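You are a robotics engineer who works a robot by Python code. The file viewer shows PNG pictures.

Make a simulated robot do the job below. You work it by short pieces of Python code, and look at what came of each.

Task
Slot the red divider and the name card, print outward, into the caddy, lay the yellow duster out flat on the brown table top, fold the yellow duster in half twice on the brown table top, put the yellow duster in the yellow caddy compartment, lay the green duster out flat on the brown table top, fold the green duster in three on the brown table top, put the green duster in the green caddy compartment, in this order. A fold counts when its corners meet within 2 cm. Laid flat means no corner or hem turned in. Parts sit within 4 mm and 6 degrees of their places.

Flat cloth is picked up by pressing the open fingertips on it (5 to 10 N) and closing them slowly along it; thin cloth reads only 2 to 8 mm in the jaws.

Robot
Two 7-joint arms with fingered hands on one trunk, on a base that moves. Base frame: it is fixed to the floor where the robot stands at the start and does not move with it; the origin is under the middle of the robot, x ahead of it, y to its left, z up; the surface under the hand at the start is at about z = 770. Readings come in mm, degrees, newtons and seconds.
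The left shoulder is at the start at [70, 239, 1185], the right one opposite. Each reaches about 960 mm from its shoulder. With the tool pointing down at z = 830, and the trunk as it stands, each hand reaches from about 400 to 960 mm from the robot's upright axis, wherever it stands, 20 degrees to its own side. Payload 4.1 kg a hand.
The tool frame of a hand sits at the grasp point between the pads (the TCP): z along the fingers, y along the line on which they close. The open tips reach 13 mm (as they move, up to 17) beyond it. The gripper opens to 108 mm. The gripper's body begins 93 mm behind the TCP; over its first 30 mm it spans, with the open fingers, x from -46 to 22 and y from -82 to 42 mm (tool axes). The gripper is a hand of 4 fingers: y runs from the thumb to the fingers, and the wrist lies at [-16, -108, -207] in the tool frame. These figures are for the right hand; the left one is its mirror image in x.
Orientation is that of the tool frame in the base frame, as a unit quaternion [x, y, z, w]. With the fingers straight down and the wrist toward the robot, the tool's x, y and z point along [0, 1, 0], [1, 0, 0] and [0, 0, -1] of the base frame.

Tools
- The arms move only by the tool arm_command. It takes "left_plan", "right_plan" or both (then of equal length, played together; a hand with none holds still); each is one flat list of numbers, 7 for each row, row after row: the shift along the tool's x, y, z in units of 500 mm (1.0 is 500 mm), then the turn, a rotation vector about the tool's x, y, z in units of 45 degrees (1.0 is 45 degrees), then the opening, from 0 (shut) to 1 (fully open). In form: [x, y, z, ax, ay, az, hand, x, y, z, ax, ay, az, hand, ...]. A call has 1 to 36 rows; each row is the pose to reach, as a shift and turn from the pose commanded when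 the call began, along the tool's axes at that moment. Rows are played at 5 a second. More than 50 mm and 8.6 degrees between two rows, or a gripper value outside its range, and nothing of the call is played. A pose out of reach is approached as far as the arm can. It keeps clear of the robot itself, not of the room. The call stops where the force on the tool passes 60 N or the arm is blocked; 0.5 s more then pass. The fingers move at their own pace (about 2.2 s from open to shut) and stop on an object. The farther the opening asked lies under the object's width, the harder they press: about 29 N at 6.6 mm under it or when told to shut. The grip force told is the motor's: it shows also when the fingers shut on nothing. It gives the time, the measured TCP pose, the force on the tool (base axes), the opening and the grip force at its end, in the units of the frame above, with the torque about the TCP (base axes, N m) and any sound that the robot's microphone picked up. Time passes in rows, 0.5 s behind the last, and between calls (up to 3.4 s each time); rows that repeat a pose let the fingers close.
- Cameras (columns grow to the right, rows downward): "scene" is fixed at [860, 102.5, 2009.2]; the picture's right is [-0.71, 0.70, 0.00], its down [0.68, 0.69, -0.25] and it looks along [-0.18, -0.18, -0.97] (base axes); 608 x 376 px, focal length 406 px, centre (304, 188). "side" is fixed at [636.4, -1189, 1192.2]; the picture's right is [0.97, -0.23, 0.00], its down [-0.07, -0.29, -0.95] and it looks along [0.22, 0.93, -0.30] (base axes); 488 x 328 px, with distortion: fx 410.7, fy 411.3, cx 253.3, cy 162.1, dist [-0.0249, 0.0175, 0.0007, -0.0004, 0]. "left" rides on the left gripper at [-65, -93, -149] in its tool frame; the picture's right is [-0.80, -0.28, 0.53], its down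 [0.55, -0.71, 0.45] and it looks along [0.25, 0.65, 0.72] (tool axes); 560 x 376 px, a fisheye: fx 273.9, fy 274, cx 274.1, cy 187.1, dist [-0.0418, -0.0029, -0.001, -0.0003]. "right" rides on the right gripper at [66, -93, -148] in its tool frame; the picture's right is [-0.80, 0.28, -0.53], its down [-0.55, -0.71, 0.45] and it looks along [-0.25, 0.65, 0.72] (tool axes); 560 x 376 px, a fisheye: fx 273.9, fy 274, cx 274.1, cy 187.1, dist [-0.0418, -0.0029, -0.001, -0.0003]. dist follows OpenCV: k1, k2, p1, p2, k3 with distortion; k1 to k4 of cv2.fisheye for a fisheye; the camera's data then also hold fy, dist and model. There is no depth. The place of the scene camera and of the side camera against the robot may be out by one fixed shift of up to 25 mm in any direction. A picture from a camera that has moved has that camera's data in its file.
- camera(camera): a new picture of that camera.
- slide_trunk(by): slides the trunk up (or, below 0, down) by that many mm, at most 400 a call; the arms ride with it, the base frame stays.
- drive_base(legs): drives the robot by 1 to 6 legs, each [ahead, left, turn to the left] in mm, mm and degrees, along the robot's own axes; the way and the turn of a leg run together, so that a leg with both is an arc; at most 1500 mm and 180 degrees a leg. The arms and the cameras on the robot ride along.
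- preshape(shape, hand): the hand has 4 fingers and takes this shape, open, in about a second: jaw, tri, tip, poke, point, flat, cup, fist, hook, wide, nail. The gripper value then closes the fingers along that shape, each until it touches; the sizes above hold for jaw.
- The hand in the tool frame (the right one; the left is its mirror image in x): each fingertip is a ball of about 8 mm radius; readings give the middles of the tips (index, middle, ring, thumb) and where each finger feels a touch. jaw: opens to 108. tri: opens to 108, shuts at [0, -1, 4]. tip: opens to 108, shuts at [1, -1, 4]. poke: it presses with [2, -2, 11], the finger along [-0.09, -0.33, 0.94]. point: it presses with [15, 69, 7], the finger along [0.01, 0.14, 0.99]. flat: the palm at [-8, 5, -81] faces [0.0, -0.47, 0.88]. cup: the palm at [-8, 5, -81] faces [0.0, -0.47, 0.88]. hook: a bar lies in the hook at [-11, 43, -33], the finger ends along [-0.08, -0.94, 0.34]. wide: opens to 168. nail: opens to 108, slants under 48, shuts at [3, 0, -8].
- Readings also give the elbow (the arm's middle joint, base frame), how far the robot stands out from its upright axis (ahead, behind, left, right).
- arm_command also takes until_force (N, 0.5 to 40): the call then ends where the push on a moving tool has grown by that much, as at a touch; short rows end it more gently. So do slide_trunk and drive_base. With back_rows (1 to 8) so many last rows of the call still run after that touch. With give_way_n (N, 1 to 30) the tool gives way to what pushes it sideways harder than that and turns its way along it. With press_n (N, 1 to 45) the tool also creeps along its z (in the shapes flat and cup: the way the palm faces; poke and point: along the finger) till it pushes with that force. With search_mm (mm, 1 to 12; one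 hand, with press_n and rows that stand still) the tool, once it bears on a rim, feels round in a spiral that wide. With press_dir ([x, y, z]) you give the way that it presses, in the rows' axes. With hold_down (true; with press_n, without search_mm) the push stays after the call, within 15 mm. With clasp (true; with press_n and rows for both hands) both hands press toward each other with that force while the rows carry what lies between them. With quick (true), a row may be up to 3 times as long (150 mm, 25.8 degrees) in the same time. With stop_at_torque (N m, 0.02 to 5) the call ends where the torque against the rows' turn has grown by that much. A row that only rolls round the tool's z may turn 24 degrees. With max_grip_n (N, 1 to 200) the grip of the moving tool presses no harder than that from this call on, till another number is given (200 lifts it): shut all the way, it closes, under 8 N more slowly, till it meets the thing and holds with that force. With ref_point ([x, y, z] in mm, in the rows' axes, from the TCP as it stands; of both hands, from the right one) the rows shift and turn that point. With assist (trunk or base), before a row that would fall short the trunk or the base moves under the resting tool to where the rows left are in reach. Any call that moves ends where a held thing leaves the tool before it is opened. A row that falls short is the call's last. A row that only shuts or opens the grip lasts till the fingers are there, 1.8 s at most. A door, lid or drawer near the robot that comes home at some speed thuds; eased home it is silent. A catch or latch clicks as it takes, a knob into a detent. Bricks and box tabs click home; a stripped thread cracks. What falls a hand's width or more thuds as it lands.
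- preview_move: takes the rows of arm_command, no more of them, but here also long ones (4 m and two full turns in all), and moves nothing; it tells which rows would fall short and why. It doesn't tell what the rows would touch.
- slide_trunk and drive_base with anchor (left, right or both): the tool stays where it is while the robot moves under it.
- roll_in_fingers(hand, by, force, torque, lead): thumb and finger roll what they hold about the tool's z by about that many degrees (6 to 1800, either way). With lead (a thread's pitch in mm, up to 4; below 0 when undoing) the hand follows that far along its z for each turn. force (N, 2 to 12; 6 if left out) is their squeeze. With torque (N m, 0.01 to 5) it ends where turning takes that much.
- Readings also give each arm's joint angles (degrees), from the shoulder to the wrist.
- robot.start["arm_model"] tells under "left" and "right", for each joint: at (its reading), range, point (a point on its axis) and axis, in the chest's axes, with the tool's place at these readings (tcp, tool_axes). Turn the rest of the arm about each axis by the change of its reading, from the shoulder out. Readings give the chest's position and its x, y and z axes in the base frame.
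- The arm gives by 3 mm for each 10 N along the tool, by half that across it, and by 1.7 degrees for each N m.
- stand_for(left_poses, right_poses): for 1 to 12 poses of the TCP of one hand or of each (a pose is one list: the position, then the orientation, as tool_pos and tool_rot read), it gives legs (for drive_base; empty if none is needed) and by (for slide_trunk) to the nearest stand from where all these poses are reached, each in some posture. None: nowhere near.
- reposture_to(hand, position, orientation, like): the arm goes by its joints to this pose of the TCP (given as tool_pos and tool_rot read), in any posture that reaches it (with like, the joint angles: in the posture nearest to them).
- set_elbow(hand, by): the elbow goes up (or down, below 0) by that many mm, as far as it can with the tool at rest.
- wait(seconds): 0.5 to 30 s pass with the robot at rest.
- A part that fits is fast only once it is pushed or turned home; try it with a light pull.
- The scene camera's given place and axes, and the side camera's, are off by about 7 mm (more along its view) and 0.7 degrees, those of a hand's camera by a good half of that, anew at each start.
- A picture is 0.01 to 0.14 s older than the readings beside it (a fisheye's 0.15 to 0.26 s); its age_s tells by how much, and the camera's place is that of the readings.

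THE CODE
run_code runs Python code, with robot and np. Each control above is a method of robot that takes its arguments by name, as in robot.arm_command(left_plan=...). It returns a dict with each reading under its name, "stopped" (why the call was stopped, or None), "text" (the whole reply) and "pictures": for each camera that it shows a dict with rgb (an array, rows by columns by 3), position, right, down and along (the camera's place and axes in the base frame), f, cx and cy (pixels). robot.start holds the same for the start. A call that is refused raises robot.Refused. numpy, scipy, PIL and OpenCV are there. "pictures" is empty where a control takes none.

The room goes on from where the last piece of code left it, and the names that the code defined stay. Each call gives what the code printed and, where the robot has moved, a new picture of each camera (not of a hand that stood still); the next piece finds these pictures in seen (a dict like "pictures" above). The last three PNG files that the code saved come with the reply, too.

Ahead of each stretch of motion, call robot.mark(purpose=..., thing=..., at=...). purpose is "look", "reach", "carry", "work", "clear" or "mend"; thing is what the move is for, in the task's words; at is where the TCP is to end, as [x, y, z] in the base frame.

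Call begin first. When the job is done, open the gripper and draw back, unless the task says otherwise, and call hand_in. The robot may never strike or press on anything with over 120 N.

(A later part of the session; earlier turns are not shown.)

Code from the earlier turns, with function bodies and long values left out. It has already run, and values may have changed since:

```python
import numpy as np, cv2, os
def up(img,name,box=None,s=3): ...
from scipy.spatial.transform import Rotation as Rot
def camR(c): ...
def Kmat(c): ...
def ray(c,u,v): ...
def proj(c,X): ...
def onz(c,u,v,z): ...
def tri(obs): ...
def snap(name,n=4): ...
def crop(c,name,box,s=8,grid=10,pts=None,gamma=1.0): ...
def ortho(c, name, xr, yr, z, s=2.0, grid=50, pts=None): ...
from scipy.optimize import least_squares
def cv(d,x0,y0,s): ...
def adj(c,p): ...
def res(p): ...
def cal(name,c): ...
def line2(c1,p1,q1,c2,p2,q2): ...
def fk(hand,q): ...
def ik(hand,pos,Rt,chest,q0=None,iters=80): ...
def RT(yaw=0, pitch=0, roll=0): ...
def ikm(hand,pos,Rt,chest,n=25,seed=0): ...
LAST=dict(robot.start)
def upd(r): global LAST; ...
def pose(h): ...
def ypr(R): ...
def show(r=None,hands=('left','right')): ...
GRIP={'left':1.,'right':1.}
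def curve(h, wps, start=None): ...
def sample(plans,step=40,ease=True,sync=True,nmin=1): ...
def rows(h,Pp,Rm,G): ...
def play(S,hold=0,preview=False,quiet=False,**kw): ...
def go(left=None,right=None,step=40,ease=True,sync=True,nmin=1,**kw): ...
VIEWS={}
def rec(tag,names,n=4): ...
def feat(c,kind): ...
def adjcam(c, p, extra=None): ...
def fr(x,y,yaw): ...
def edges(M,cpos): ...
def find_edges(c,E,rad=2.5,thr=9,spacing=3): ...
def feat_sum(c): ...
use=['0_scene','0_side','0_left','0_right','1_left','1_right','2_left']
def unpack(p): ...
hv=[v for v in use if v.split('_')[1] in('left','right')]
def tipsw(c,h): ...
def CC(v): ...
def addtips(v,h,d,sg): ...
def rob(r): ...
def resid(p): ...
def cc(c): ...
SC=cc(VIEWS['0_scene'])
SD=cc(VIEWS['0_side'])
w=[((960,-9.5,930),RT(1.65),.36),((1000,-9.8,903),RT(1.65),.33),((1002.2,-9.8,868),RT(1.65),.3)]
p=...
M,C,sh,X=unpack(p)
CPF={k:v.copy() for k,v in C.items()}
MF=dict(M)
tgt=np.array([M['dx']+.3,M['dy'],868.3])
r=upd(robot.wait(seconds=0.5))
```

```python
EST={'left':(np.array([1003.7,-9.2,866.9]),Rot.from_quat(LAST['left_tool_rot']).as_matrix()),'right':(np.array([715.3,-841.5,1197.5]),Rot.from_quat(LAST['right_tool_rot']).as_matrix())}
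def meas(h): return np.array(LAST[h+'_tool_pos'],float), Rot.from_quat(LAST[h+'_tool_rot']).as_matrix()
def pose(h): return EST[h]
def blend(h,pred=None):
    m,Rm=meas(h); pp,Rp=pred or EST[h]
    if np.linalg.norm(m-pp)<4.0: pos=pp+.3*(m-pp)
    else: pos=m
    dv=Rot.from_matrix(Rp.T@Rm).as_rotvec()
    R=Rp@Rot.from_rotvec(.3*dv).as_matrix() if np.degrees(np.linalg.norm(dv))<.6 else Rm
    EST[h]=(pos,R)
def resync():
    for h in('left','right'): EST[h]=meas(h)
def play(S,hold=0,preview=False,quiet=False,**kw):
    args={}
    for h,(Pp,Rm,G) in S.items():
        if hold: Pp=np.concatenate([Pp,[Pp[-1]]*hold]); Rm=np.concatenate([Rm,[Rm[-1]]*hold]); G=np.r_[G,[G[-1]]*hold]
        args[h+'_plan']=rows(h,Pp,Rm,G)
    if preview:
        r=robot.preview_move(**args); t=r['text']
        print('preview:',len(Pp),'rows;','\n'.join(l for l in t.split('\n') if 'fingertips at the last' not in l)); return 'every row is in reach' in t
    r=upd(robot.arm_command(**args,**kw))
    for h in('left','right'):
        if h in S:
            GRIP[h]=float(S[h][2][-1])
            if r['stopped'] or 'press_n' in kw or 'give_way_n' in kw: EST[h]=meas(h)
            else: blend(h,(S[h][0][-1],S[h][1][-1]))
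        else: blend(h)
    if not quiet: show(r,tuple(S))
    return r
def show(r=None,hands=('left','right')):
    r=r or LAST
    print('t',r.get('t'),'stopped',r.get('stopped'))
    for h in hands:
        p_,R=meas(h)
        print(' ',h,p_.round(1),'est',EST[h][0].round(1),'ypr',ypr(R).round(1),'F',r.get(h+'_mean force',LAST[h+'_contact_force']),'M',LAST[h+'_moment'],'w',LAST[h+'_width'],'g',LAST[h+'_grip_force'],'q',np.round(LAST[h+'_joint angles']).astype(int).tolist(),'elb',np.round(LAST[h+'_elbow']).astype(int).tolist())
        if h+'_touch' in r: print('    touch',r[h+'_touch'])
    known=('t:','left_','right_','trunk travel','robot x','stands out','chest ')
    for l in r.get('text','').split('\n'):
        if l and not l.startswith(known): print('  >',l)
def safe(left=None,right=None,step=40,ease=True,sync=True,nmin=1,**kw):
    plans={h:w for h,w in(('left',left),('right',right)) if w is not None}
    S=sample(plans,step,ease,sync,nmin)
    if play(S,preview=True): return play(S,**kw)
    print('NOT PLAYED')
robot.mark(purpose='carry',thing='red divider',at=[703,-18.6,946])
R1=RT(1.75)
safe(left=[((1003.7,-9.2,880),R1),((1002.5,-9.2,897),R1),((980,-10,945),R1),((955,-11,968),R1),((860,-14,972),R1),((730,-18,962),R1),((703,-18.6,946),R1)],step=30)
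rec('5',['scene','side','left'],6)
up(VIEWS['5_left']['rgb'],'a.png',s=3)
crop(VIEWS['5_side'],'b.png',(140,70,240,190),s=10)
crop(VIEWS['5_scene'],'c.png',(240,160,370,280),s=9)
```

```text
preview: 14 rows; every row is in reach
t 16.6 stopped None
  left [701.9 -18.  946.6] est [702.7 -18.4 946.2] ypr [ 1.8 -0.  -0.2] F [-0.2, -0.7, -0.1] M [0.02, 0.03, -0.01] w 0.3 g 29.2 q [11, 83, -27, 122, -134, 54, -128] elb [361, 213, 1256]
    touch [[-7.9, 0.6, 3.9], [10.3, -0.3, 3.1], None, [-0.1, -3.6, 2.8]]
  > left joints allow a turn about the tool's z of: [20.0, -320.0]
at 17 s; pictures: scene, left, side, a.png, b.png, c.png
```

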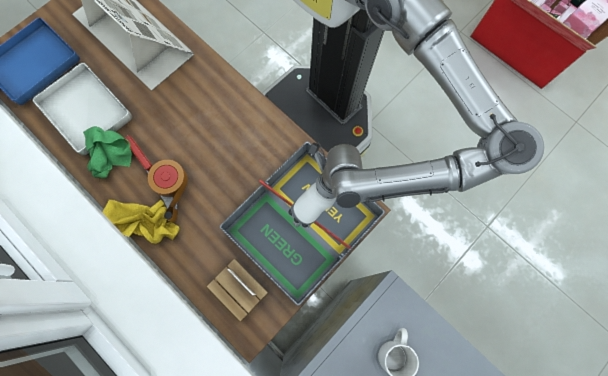

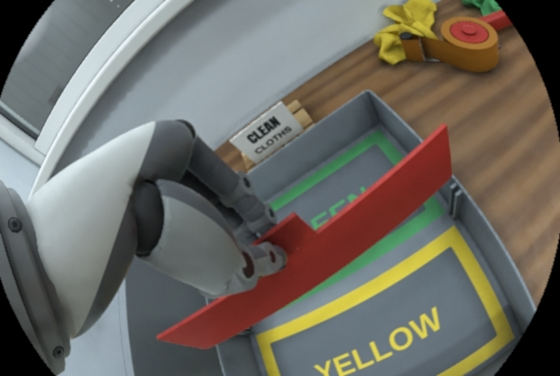

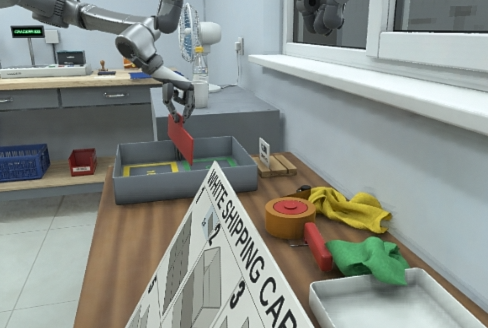

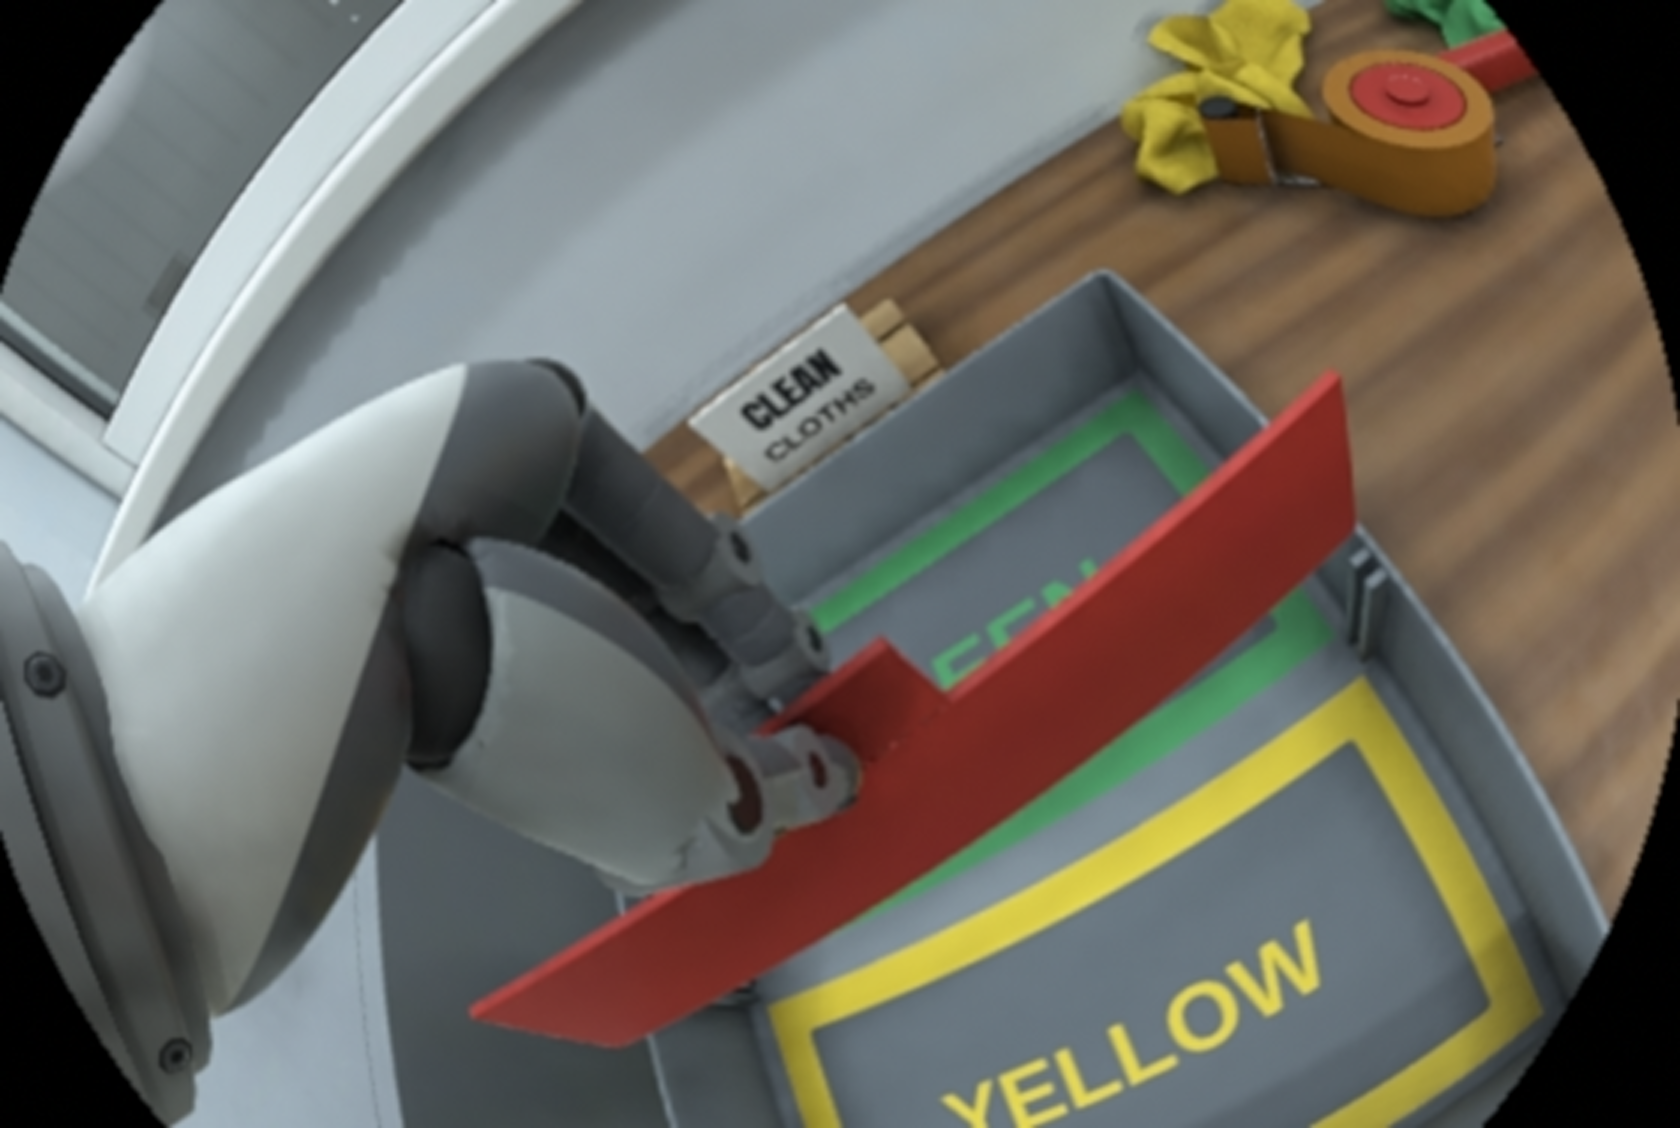

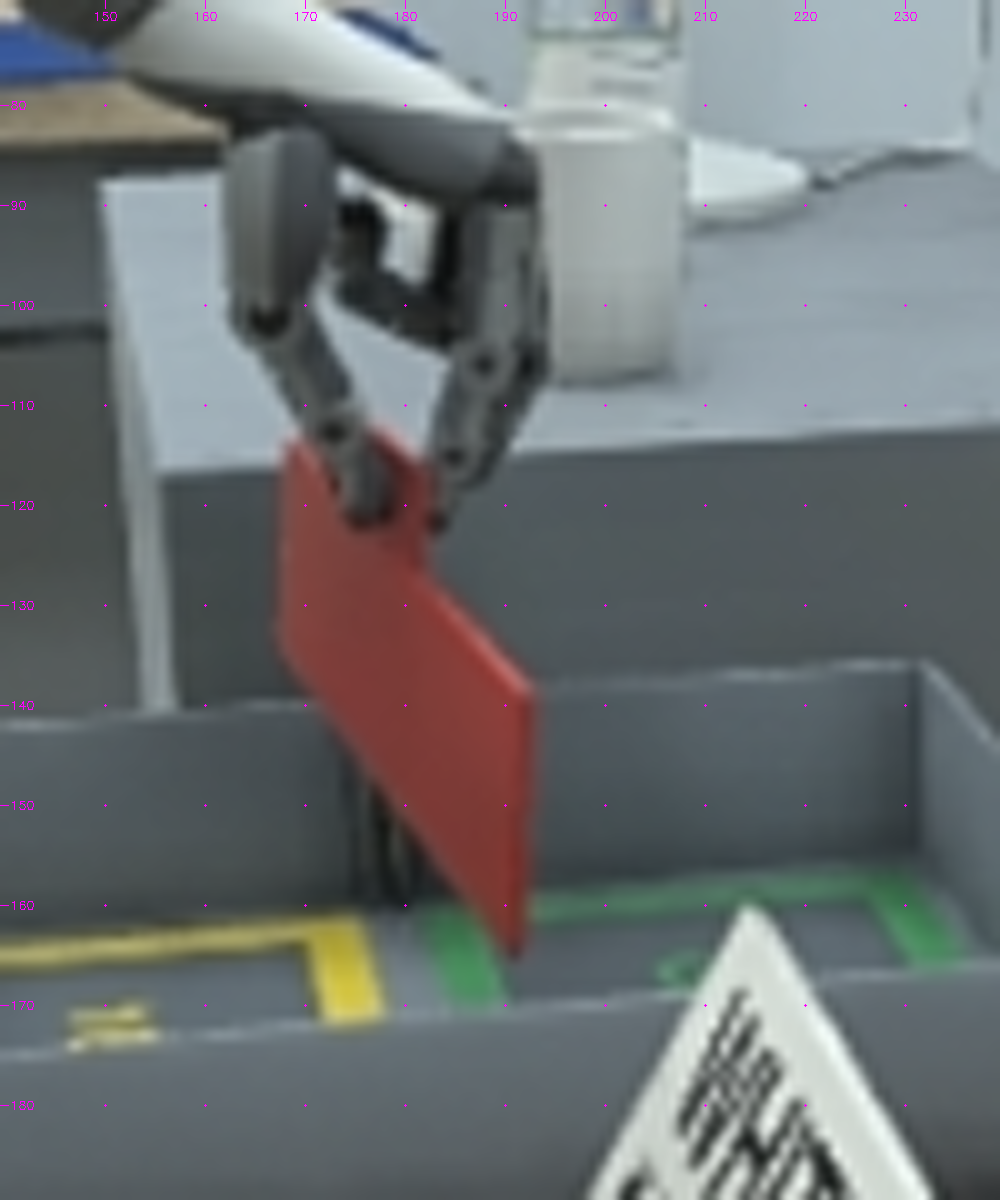

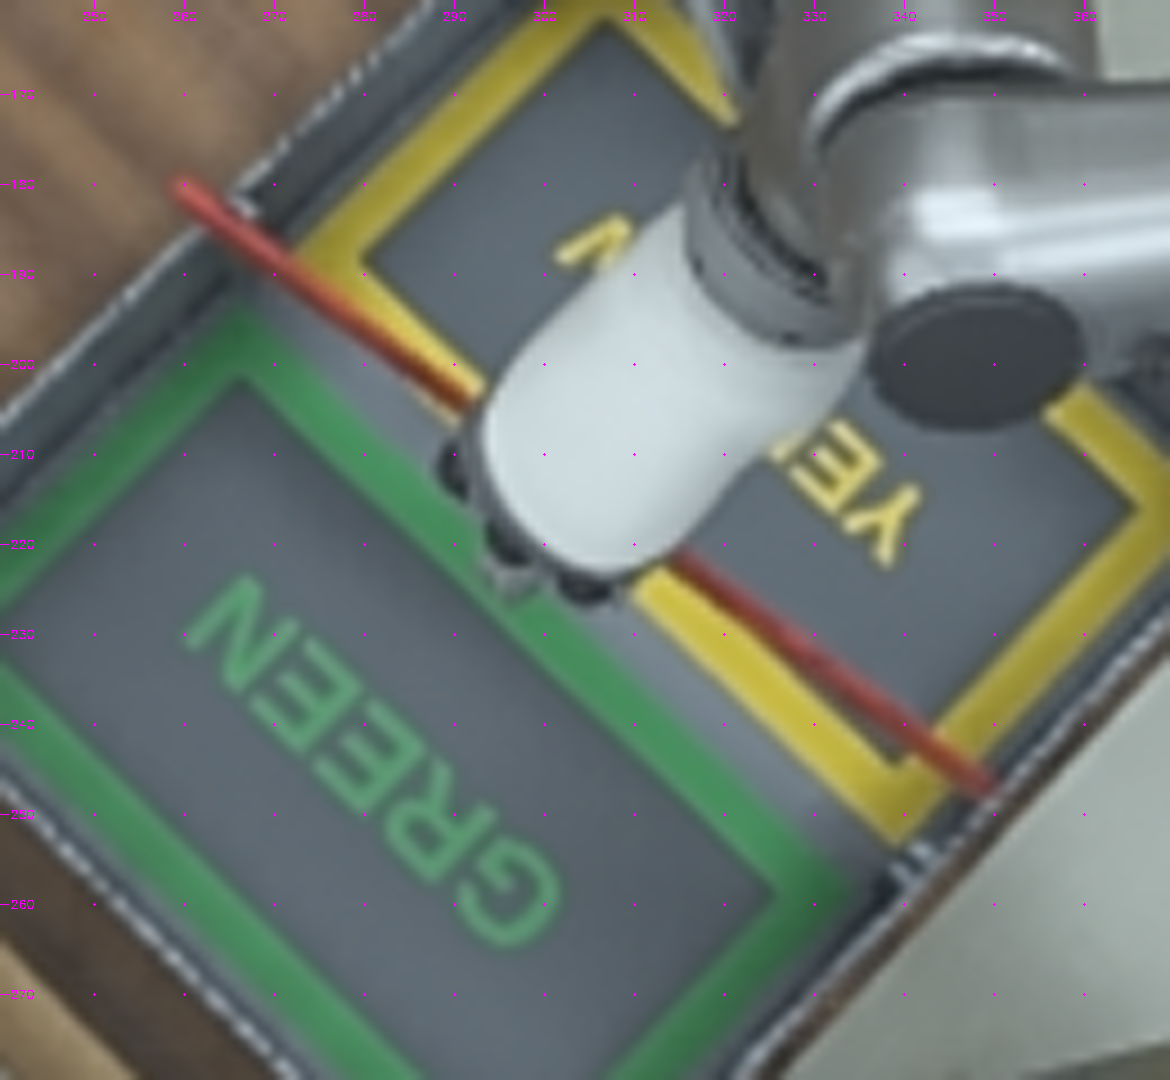

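```python
def refine_cam(c,M,sp=1.0,sr=.1):
    c0=cc(c); x=np.zeros(6); E=edges(M,c['position'])[:16]
    for rad in(2.5,1.5):
        o=find_edges(adjcam(c0,x),E,rad)
        if len(o)<20: return c0
        XX=np.array([E[i][1]+(E[i][2]-E[i][1])*s for i,s,_,_ in o]); U=np.array([a[2] for a in o]); N=np.array([a[3] for a in o])
        x=least_squares(lambda x: np.r_[x[:3]/sp,x[3:]/sr,.6*rob(((proj(adjcam(c0,x),XX)-U)*N).sum(1)/.3)],x).x
    print('  cam',c['name'],x.round(2),len(o))
    return adjcam(c0,x)
def T6(x):
    R=Rot.from_euler('ZYX',x[3:6],degrees=True).as_matrix()
    return (lambda P_: np.asarray(P_,float)@R.T+x[:3]),R
def box_sil(T,R,cpos,lo,hi,kind,skip=None):
    # silhouette edges of a box (local lo..hi)
    E=[]; o=T([0,0,0]); cl=R.T@(cpos-o); cen=(np.array(lo)+hi)/2; B=[lo,hi]
    for ax in range(3):
        a,b=[i for i in range(3) if i!=ax]
        for sa in(0,1):
            for sb in(0,1):
                va=(cl[a]-B[sa][a])*(2*sa-1)>0; vb=(cl[b]-B[sb][b])*(2*sb-1)>0
                if va!=vb:
                    P1=np.zeros(3); P1[a]=B[sa][a]; P1[b]=B[sb][b]; P2=P1.copy(); P1[ax]=lo[ax]; P2[ax]=hi[ax]
                    if skip and skip(P1,P2): continue
                    E.append((kind,P1,P2,cen,1))
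    return E
DL,DH,DT,DTW,DTH=154.2,68.3,2.4,29,98.1   # origin: middle of the bottom edge
def div_edges(x,cpos):
    T,R=T6(x)
    return box_sil(T,R,cpos,(-DT,-DL,0),(DT,DL,DH),'r')+box_sil(T,R,cpos,(-DT,-DTW,DH),(DT,DTW,DTH),'r',lambda a,b:a[2]==DH and b[2]==DH)
def fit_obj(cs,efun,x,rads=(3,2,1.5),thr=12,prior=None):
    for rad in rads:
        D=[]; T,R=T6(x)
        for c in cs:
            El=efun(x,c['position']); E=[(k,T(a),T(b),T(ce),pl) for k,a,b,ce,pl in El]
            o=find_edges(c,E,rad,thr,spacing=2)
            if o: D.append((c,np.array([El[i][1]+(El[i][2]-El[i][1])*s for i,s,_,_ in o]),np.array([a[2] for a in o]),np.array([a[3] for a in o])))
        f=lambda x: np.concatenate([rob(((proj(c,T6(x)[0](XX))-U)*N).sum(1)/.35) for c,XX,U,N in D]+([prior(x)] if prior else []))
        s=least_squares(f,x); x=s.x
    print('  n',[len(d[1]) for d in D],'med',np.median(np.abs(s.fun)).round(2),'sd',np.sqrt(np.diag(np.linalg.inv(s.jac.T@s.jac))).round(2))
    return x,D
cs=[refine_cam(VIEWS['5_left'],MF),cc(VIEWS['5_side']),cc(VIEWS['5_scene'])]
man=[(0,(0,-DL,DH),(445,123.6)),(0,(0,-DL,0),(451.5,175.5)),(0,(0,DL,DH),(156,337)),(0,(0,DL,0),(204.5,349)),(0,(0,-DTW,DTH),(294.2,212.2)),
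     (1,(0,-DL,DH),(192.5,138.5)),(1,(0,-DL,0),(191.3,165.3)),(1,(0,DL,DH),(168.5,114)),(1,(0,DL,0),(167.3,134)),(2,(0,-DL,DH),(259,179.8)),(2,(0,DL,DH),(349.8,246.7))]
s=least_squares(lambda x:np.concatenate([proj(cs[i],T6(x)[0](P_))-uv for i,P_,uv in man]),np.array([701,-19,860,7,0,0.])); print(s.x.round(2),np.abs(s.fun).max())
xd,D=fit_obj(cs,div_edges,s.x); print(xd.round(2))
crop(VIEWS['5_left'],'a.png',(400,140,500,240),s=12,gamma=.8,grid=10)
crop(VIEWS['5_left'],'b.png',(190,280,290,370),s=12,gamma=.7)
```

```text
cam left [-1.33 -0.87 -0.89 -0.03 -0.06  0.04] 473
[690.91 -18.38 862.85   8.86   5.9    1.7 ] 1.4085235240145266
  n [371, 66, 87] med 0.32 sd [0.05 0.06 0.11 0.02 0.04 0.04]
[693.07 -17.95 861.66   8.65   4.27   1.38]
at 17 s; pictures: a.png, b.png
```

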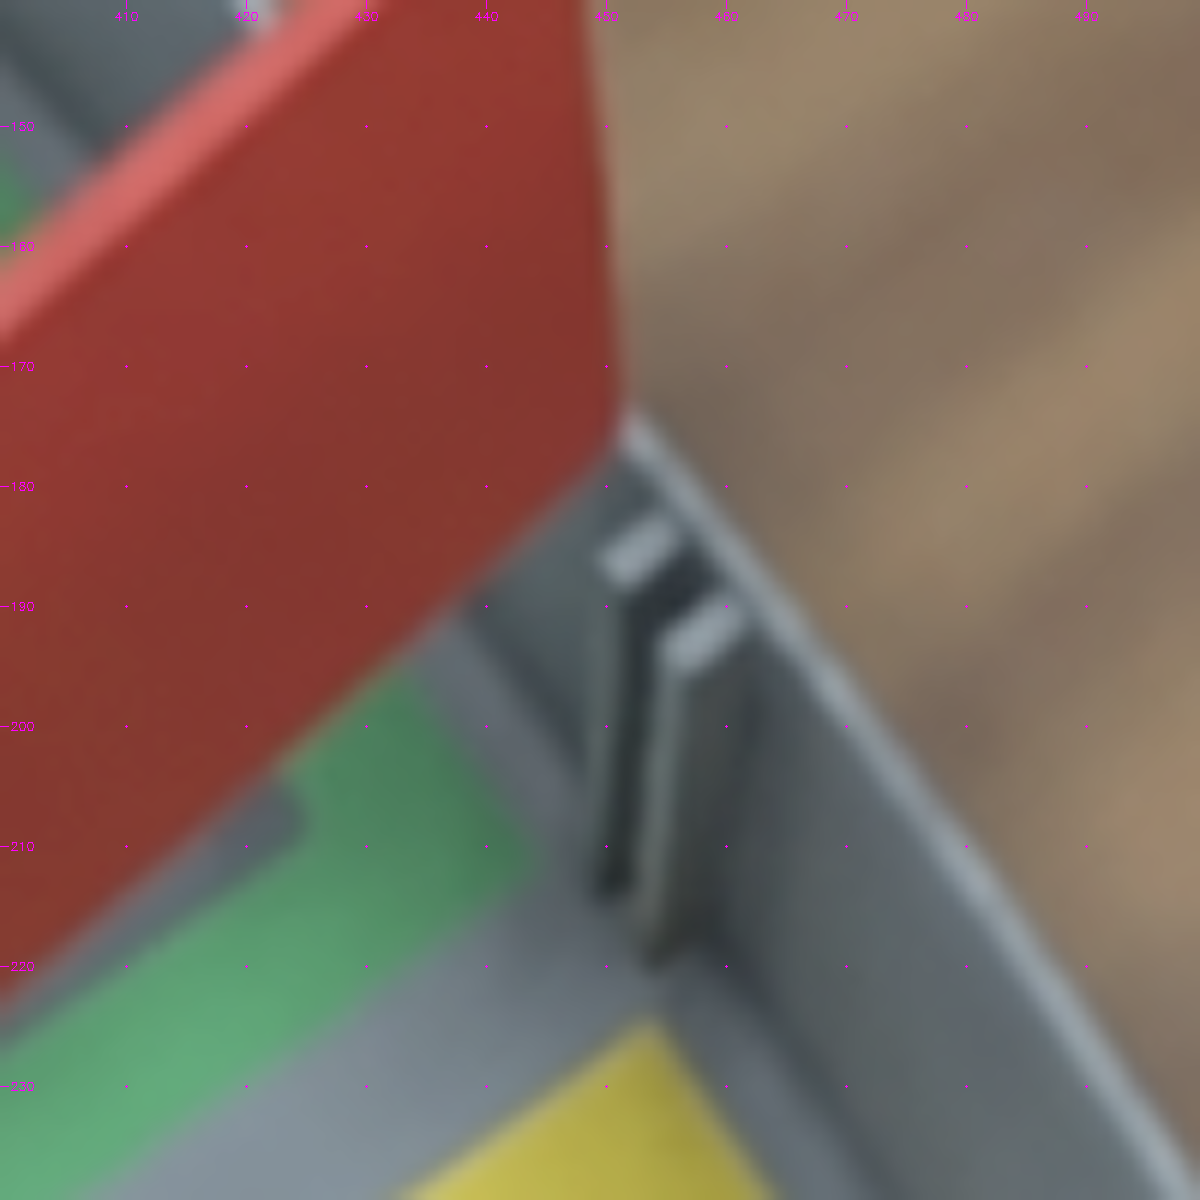

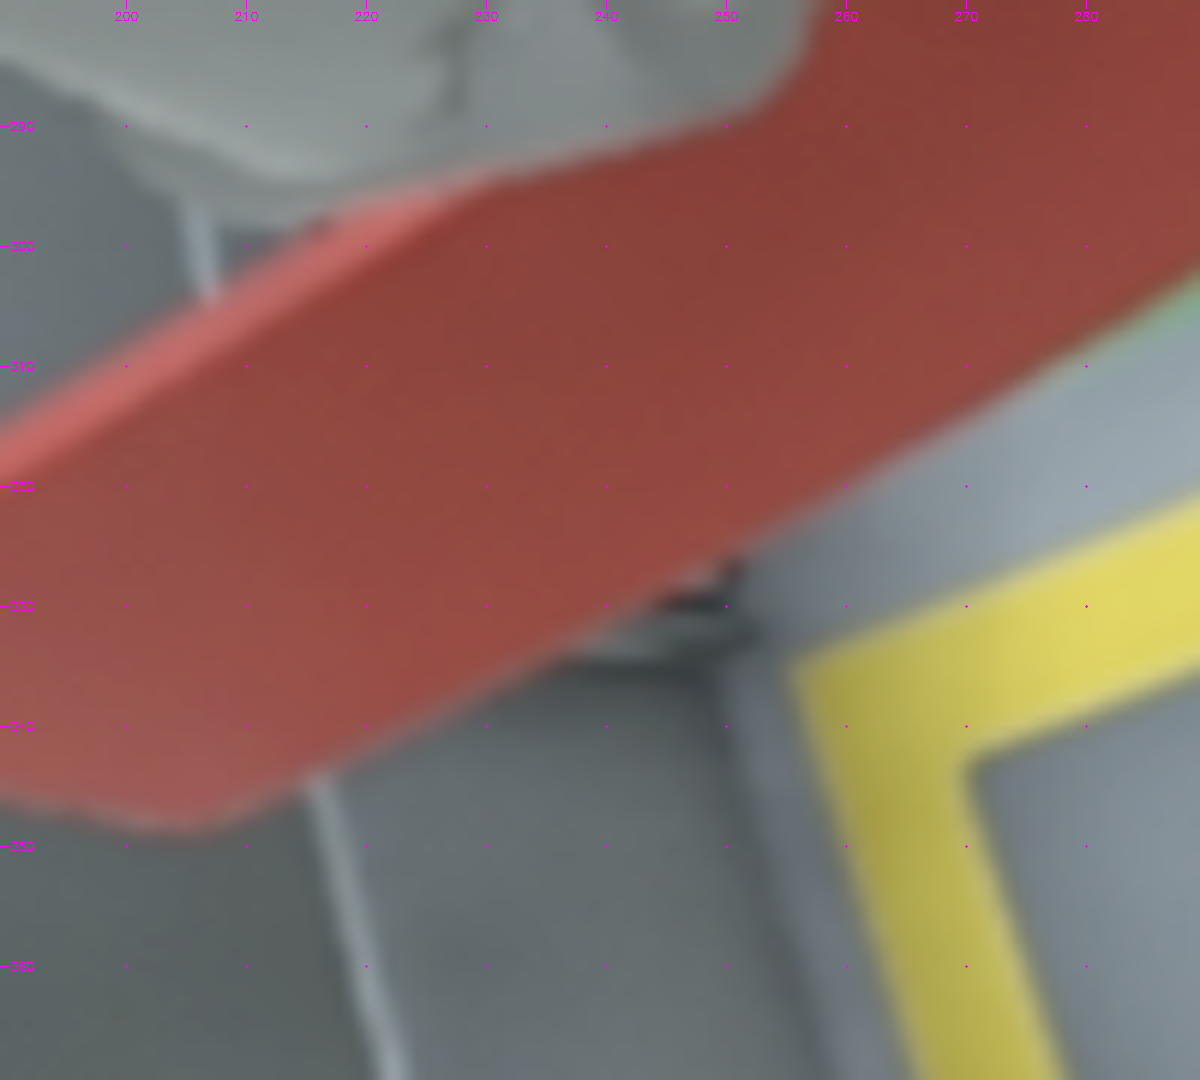

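```python
Tc=fr(MF['cx'],MF['cy'],MF['cyaw']); Rc_=Rot.from_euler('z',MF['cyaw'],degrees=True).as_matrix()
def toc(P_): return (np.asarray(P_)-[MF['cx'],MF['cy'],0])@Rc_
for z in(838,841,844): print(z,[toc(onz(cs[0],*uv,z)).round(1).tolist() for uv in[(452.7,185.5),(458,192.3),(450.3,187),(455.5,183.3),(464,191.5)]])
print('rim BR',toc(tri([(cs[0],367.5,90.5),(cc(VIEWS['2_left']),452.7,187.8),(SC,220.1,226.5),(SD,256.5,164.8)])[0]).round(1))
def hand_for(h,xnow,xgoal):
    p_,R=pose(h); _,Rn=T6(xnow); _,Rg=T6(np.array(xgoal,float)); dR=Rg@Rn.T
    return np.array(xgoal[:3])+dR@(p_-xnow[:3]), dR@R
goal=[MF['cx'],MF['cy'],851,MF['cyaw'],0,0]
pg,Rg=hand_for('left',xd,goal); print(pg,ypr(Rg))
robot.mark(purpose='carry',thing='red divider',at=pg.tolist())
safe(left=[(pg,Rg)],step=15)
rec('6',['scene','side','left'],6)
cs=[refine_cam(VIEWS['6_left'],MF),cc(VIEWS['6_side']),cc(VIEWS['6_scene'])]
xd,D=fit_obj(cs,div_edges,np.array(goal,float),rads=(5,3,2,1.5)); print(xd.round(2))
print('ends in caddy frame',[toc(T6(xd)[0]([0,s*DL,0])).round(1).tolist() for s in(-1,1)])
crop(VIEWS['6_left'],'a.png',(400,140,500,240),s=12,gamma=.8,grid=10)
crop(VIEWS['6_side'],'b.png',(140,90,240,190),s=10)
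crop(VIEWS['6_scene'],'c.png',(240,160,370,280),s=9)
```

```text
838 [[7.5, -153.6, 838.0], [-1.9, -153.6, 838.0], [7.8, -150.5, 838.0], [7.5, -157.6, 838.0], [-5.2, -159.4, 838.0]]
841 [[6.3, -152.6, 841.0], [-2.9, -152.6, 841.0], [6.7, -149.5, 841.0], [6.3, -156.5, 841.0], [-6.2, -158.3, 841.0]]
844 [[5.2, -151.6, 844.0], [-3.9, -151.6, 844.0], [5.5, -148.6, 844.0], [5.2, -155.5, 844.0], [-7.2, -157.2, 844.0]]
rim BR [ 181.3 -155.4  843.6]
[704.04960799 -19.09433799 936.00990684] [-5.08655731  4.40765671 -0.90675783]
preview: 5 rows; every row is in reach
t 18.1 stopped None
  left [704.7 -19.  936.5] est [704.2 -19.1 936.2] ypr [-5.2  4.5 -1. ] F [0.7, 0.1, -0.4] M [0.0, 0.0, -0.02] w 0.3 g 28.9 q [7, 84, -28, 121, -136, 42, -132] elb [349, 218, 1257]
    touch [[-7.3, 1.0, 3.8], [9.1, -0.8, 2.6], None, [-0.1, -3.7, 3.0]]
  > left joints allow a turn about the tool's z of: [20.0, -340.0]
  cam left [-0.62 -1.84 -1.2   0.02  0.01 -0.06] 521
  n [366, 53, 87] med 0.41 sd [0.05 0.06 0.1  0.02 0.04 0.04]
[ 7.0129e+02 -1.9720e+01  8.4975e+02  1.2300e+00  6.8000e-01 -7.0000e-02]
ends in caddy frame [[-1.0, -154.6, 849.9], [1.6, 153.8, 849.6]]
at 18 s; pictures: scene, left, side, a.png, b.png, c.png
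```

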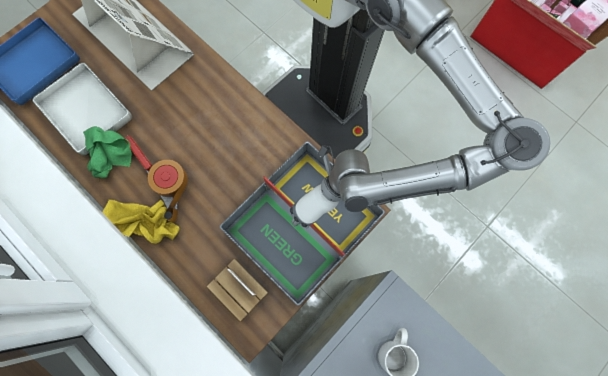

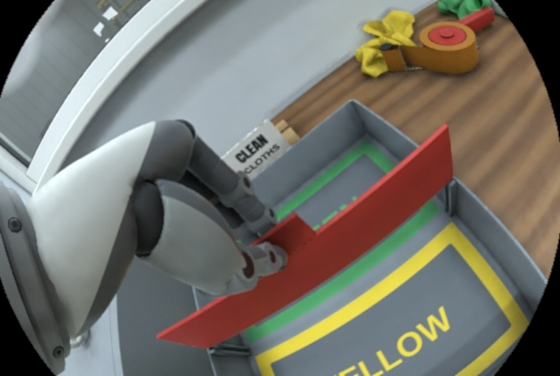

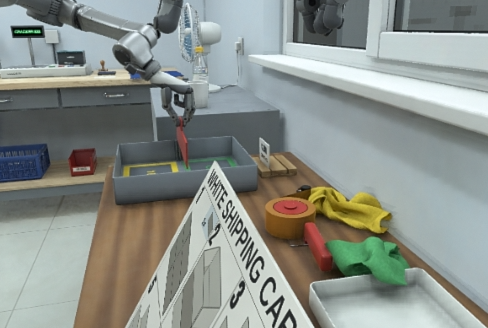

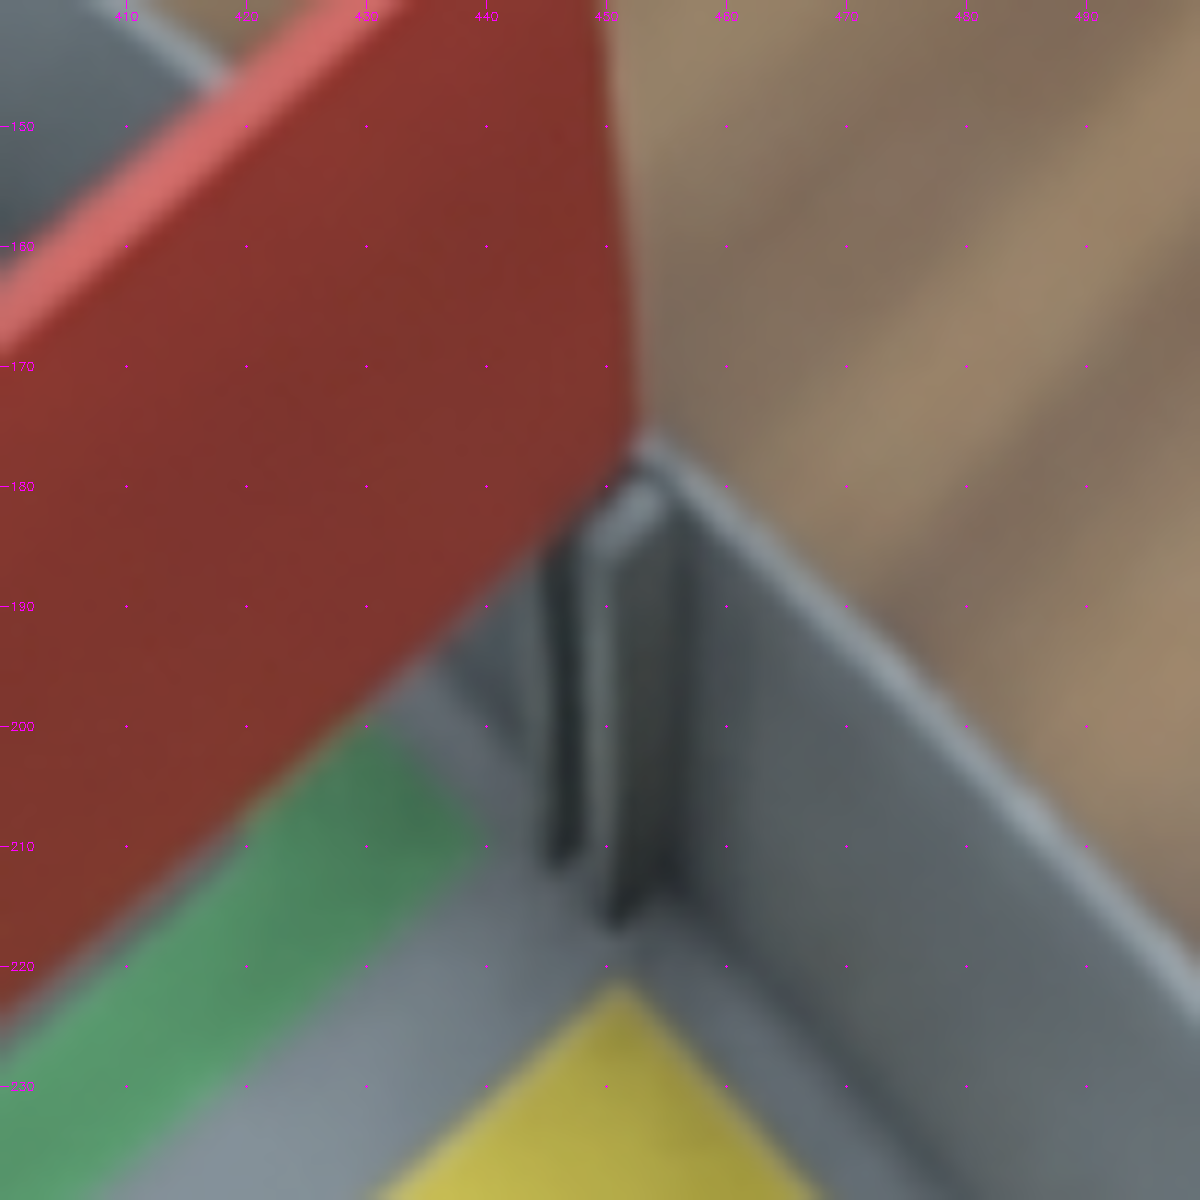

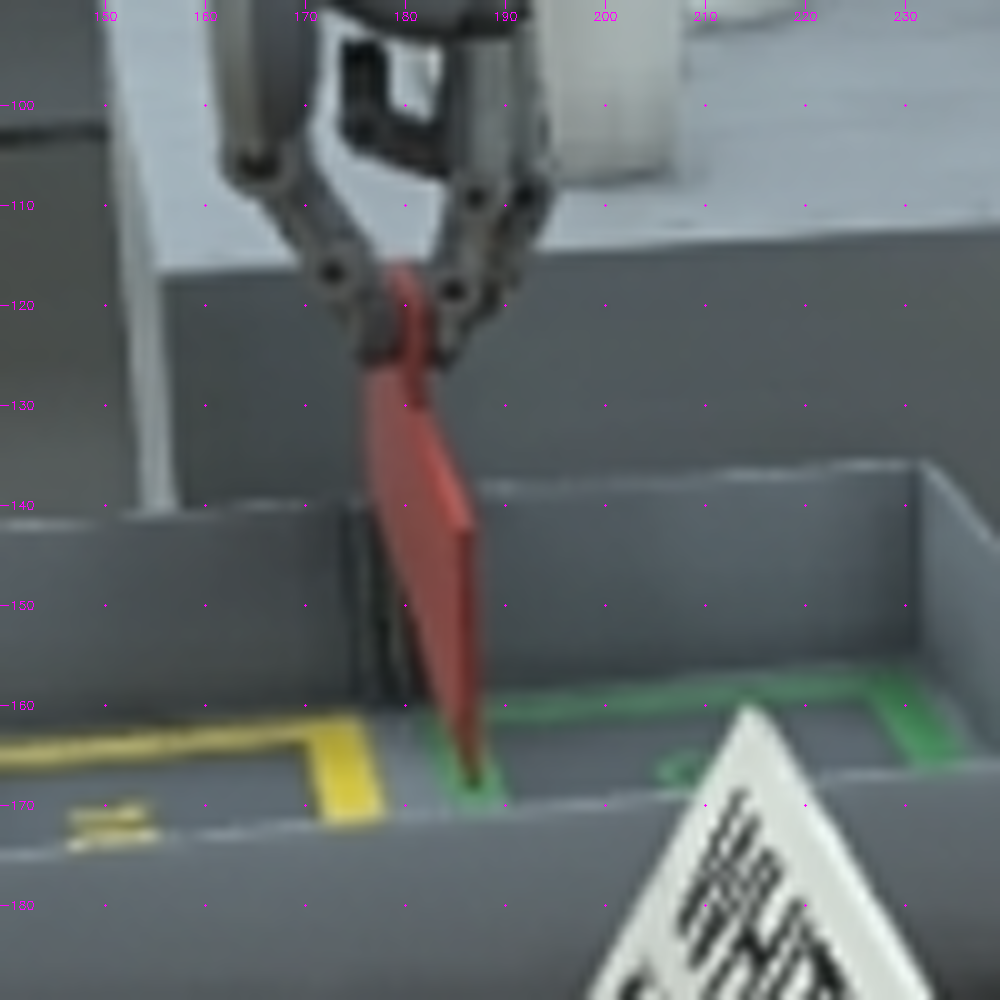

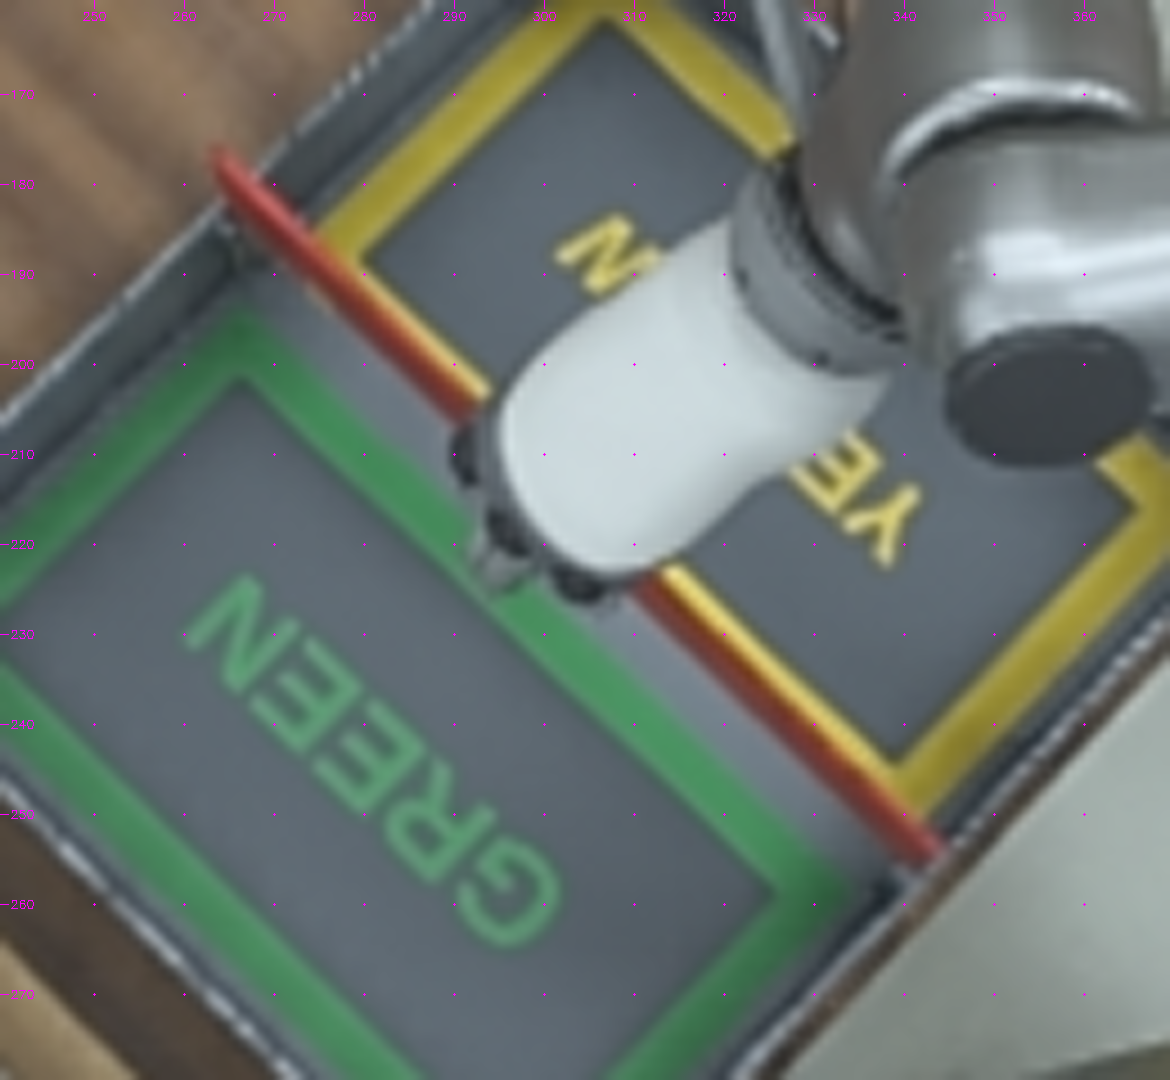

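```python
goal=np.array([MF['cx']+.1,MF['cy'],848.5,MF['cyaw'],0,0])
pg,Rg=hand_for('left',xd,goal); print(pg,ypr(Rg))
robot.mark(purpose='work',thing='red divider',at=(pg-[0,0,72]).tolist())
zs=[0,-1.5,-3.5,-6,-9,-13,-18,-23,-28,-33,-38,-43,-48,-53,-58,-63,-67,-70,-73,-76]
S={'left':(np.array([pg+[0,0,z] for z in zs]),np.array([Rg]*len(zs)),np.zeros(len(zs)))}
r=play(S,until_force=4)
rec('7',['scene','side','left'],4)
cs=[refine_cam(VIEWS['7_left'],MF),cc(VIEWS['7_side']),cc(VIEWS['7_scene'])]
up(VIEWS['7_left']['rgb'],'a.png',s=3)
crop(VIEWS['7_side'],'b.png',(140,90,240,190),s=10)
crop(VIEWS['7_scene'],'c.png',(240,160,370,280),s=9)
```

```text
[702.98442918 -18.77467919 934.94010372] [-4.62358002  5.10956916 -0.79605076]
t 20.9 stopped stopped in row 11 (left hand): the force on the tool changed by as much as was asked; the commanded pose now lies on the row's line, as far along as the tool got
  left [702.9 -19.2 905.4] est [702.9 -19.2 905.4] ypr [-4.6  5.1 -0.7] F [-0.6, -0.8, -1.8] M [0.03, -0.01, 0.02] w 0.4 g 29.4 q [6, 80, -28, 119, -141, 41, -131] elb [345, 213, 1230]
    touch [[-11.0, 0.7, 2.5], [8.9, -0.5, 3.0], None, [-0.7, -5.4, 2.6]]
  > left joints allow a turn about the tool's z of: [20.0, -80.0]
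  > stopped in row 11 (left hand): the force on the tool changed by as much as was asked; the commanded pose now lies on the row's line, as far along as the tool got
  cam left [ 0.4  -0.56  0.64 -0.01  0.    0.04] 428
at 21 s; pictures: scene, left, side, a.png, b.png, c.png
```

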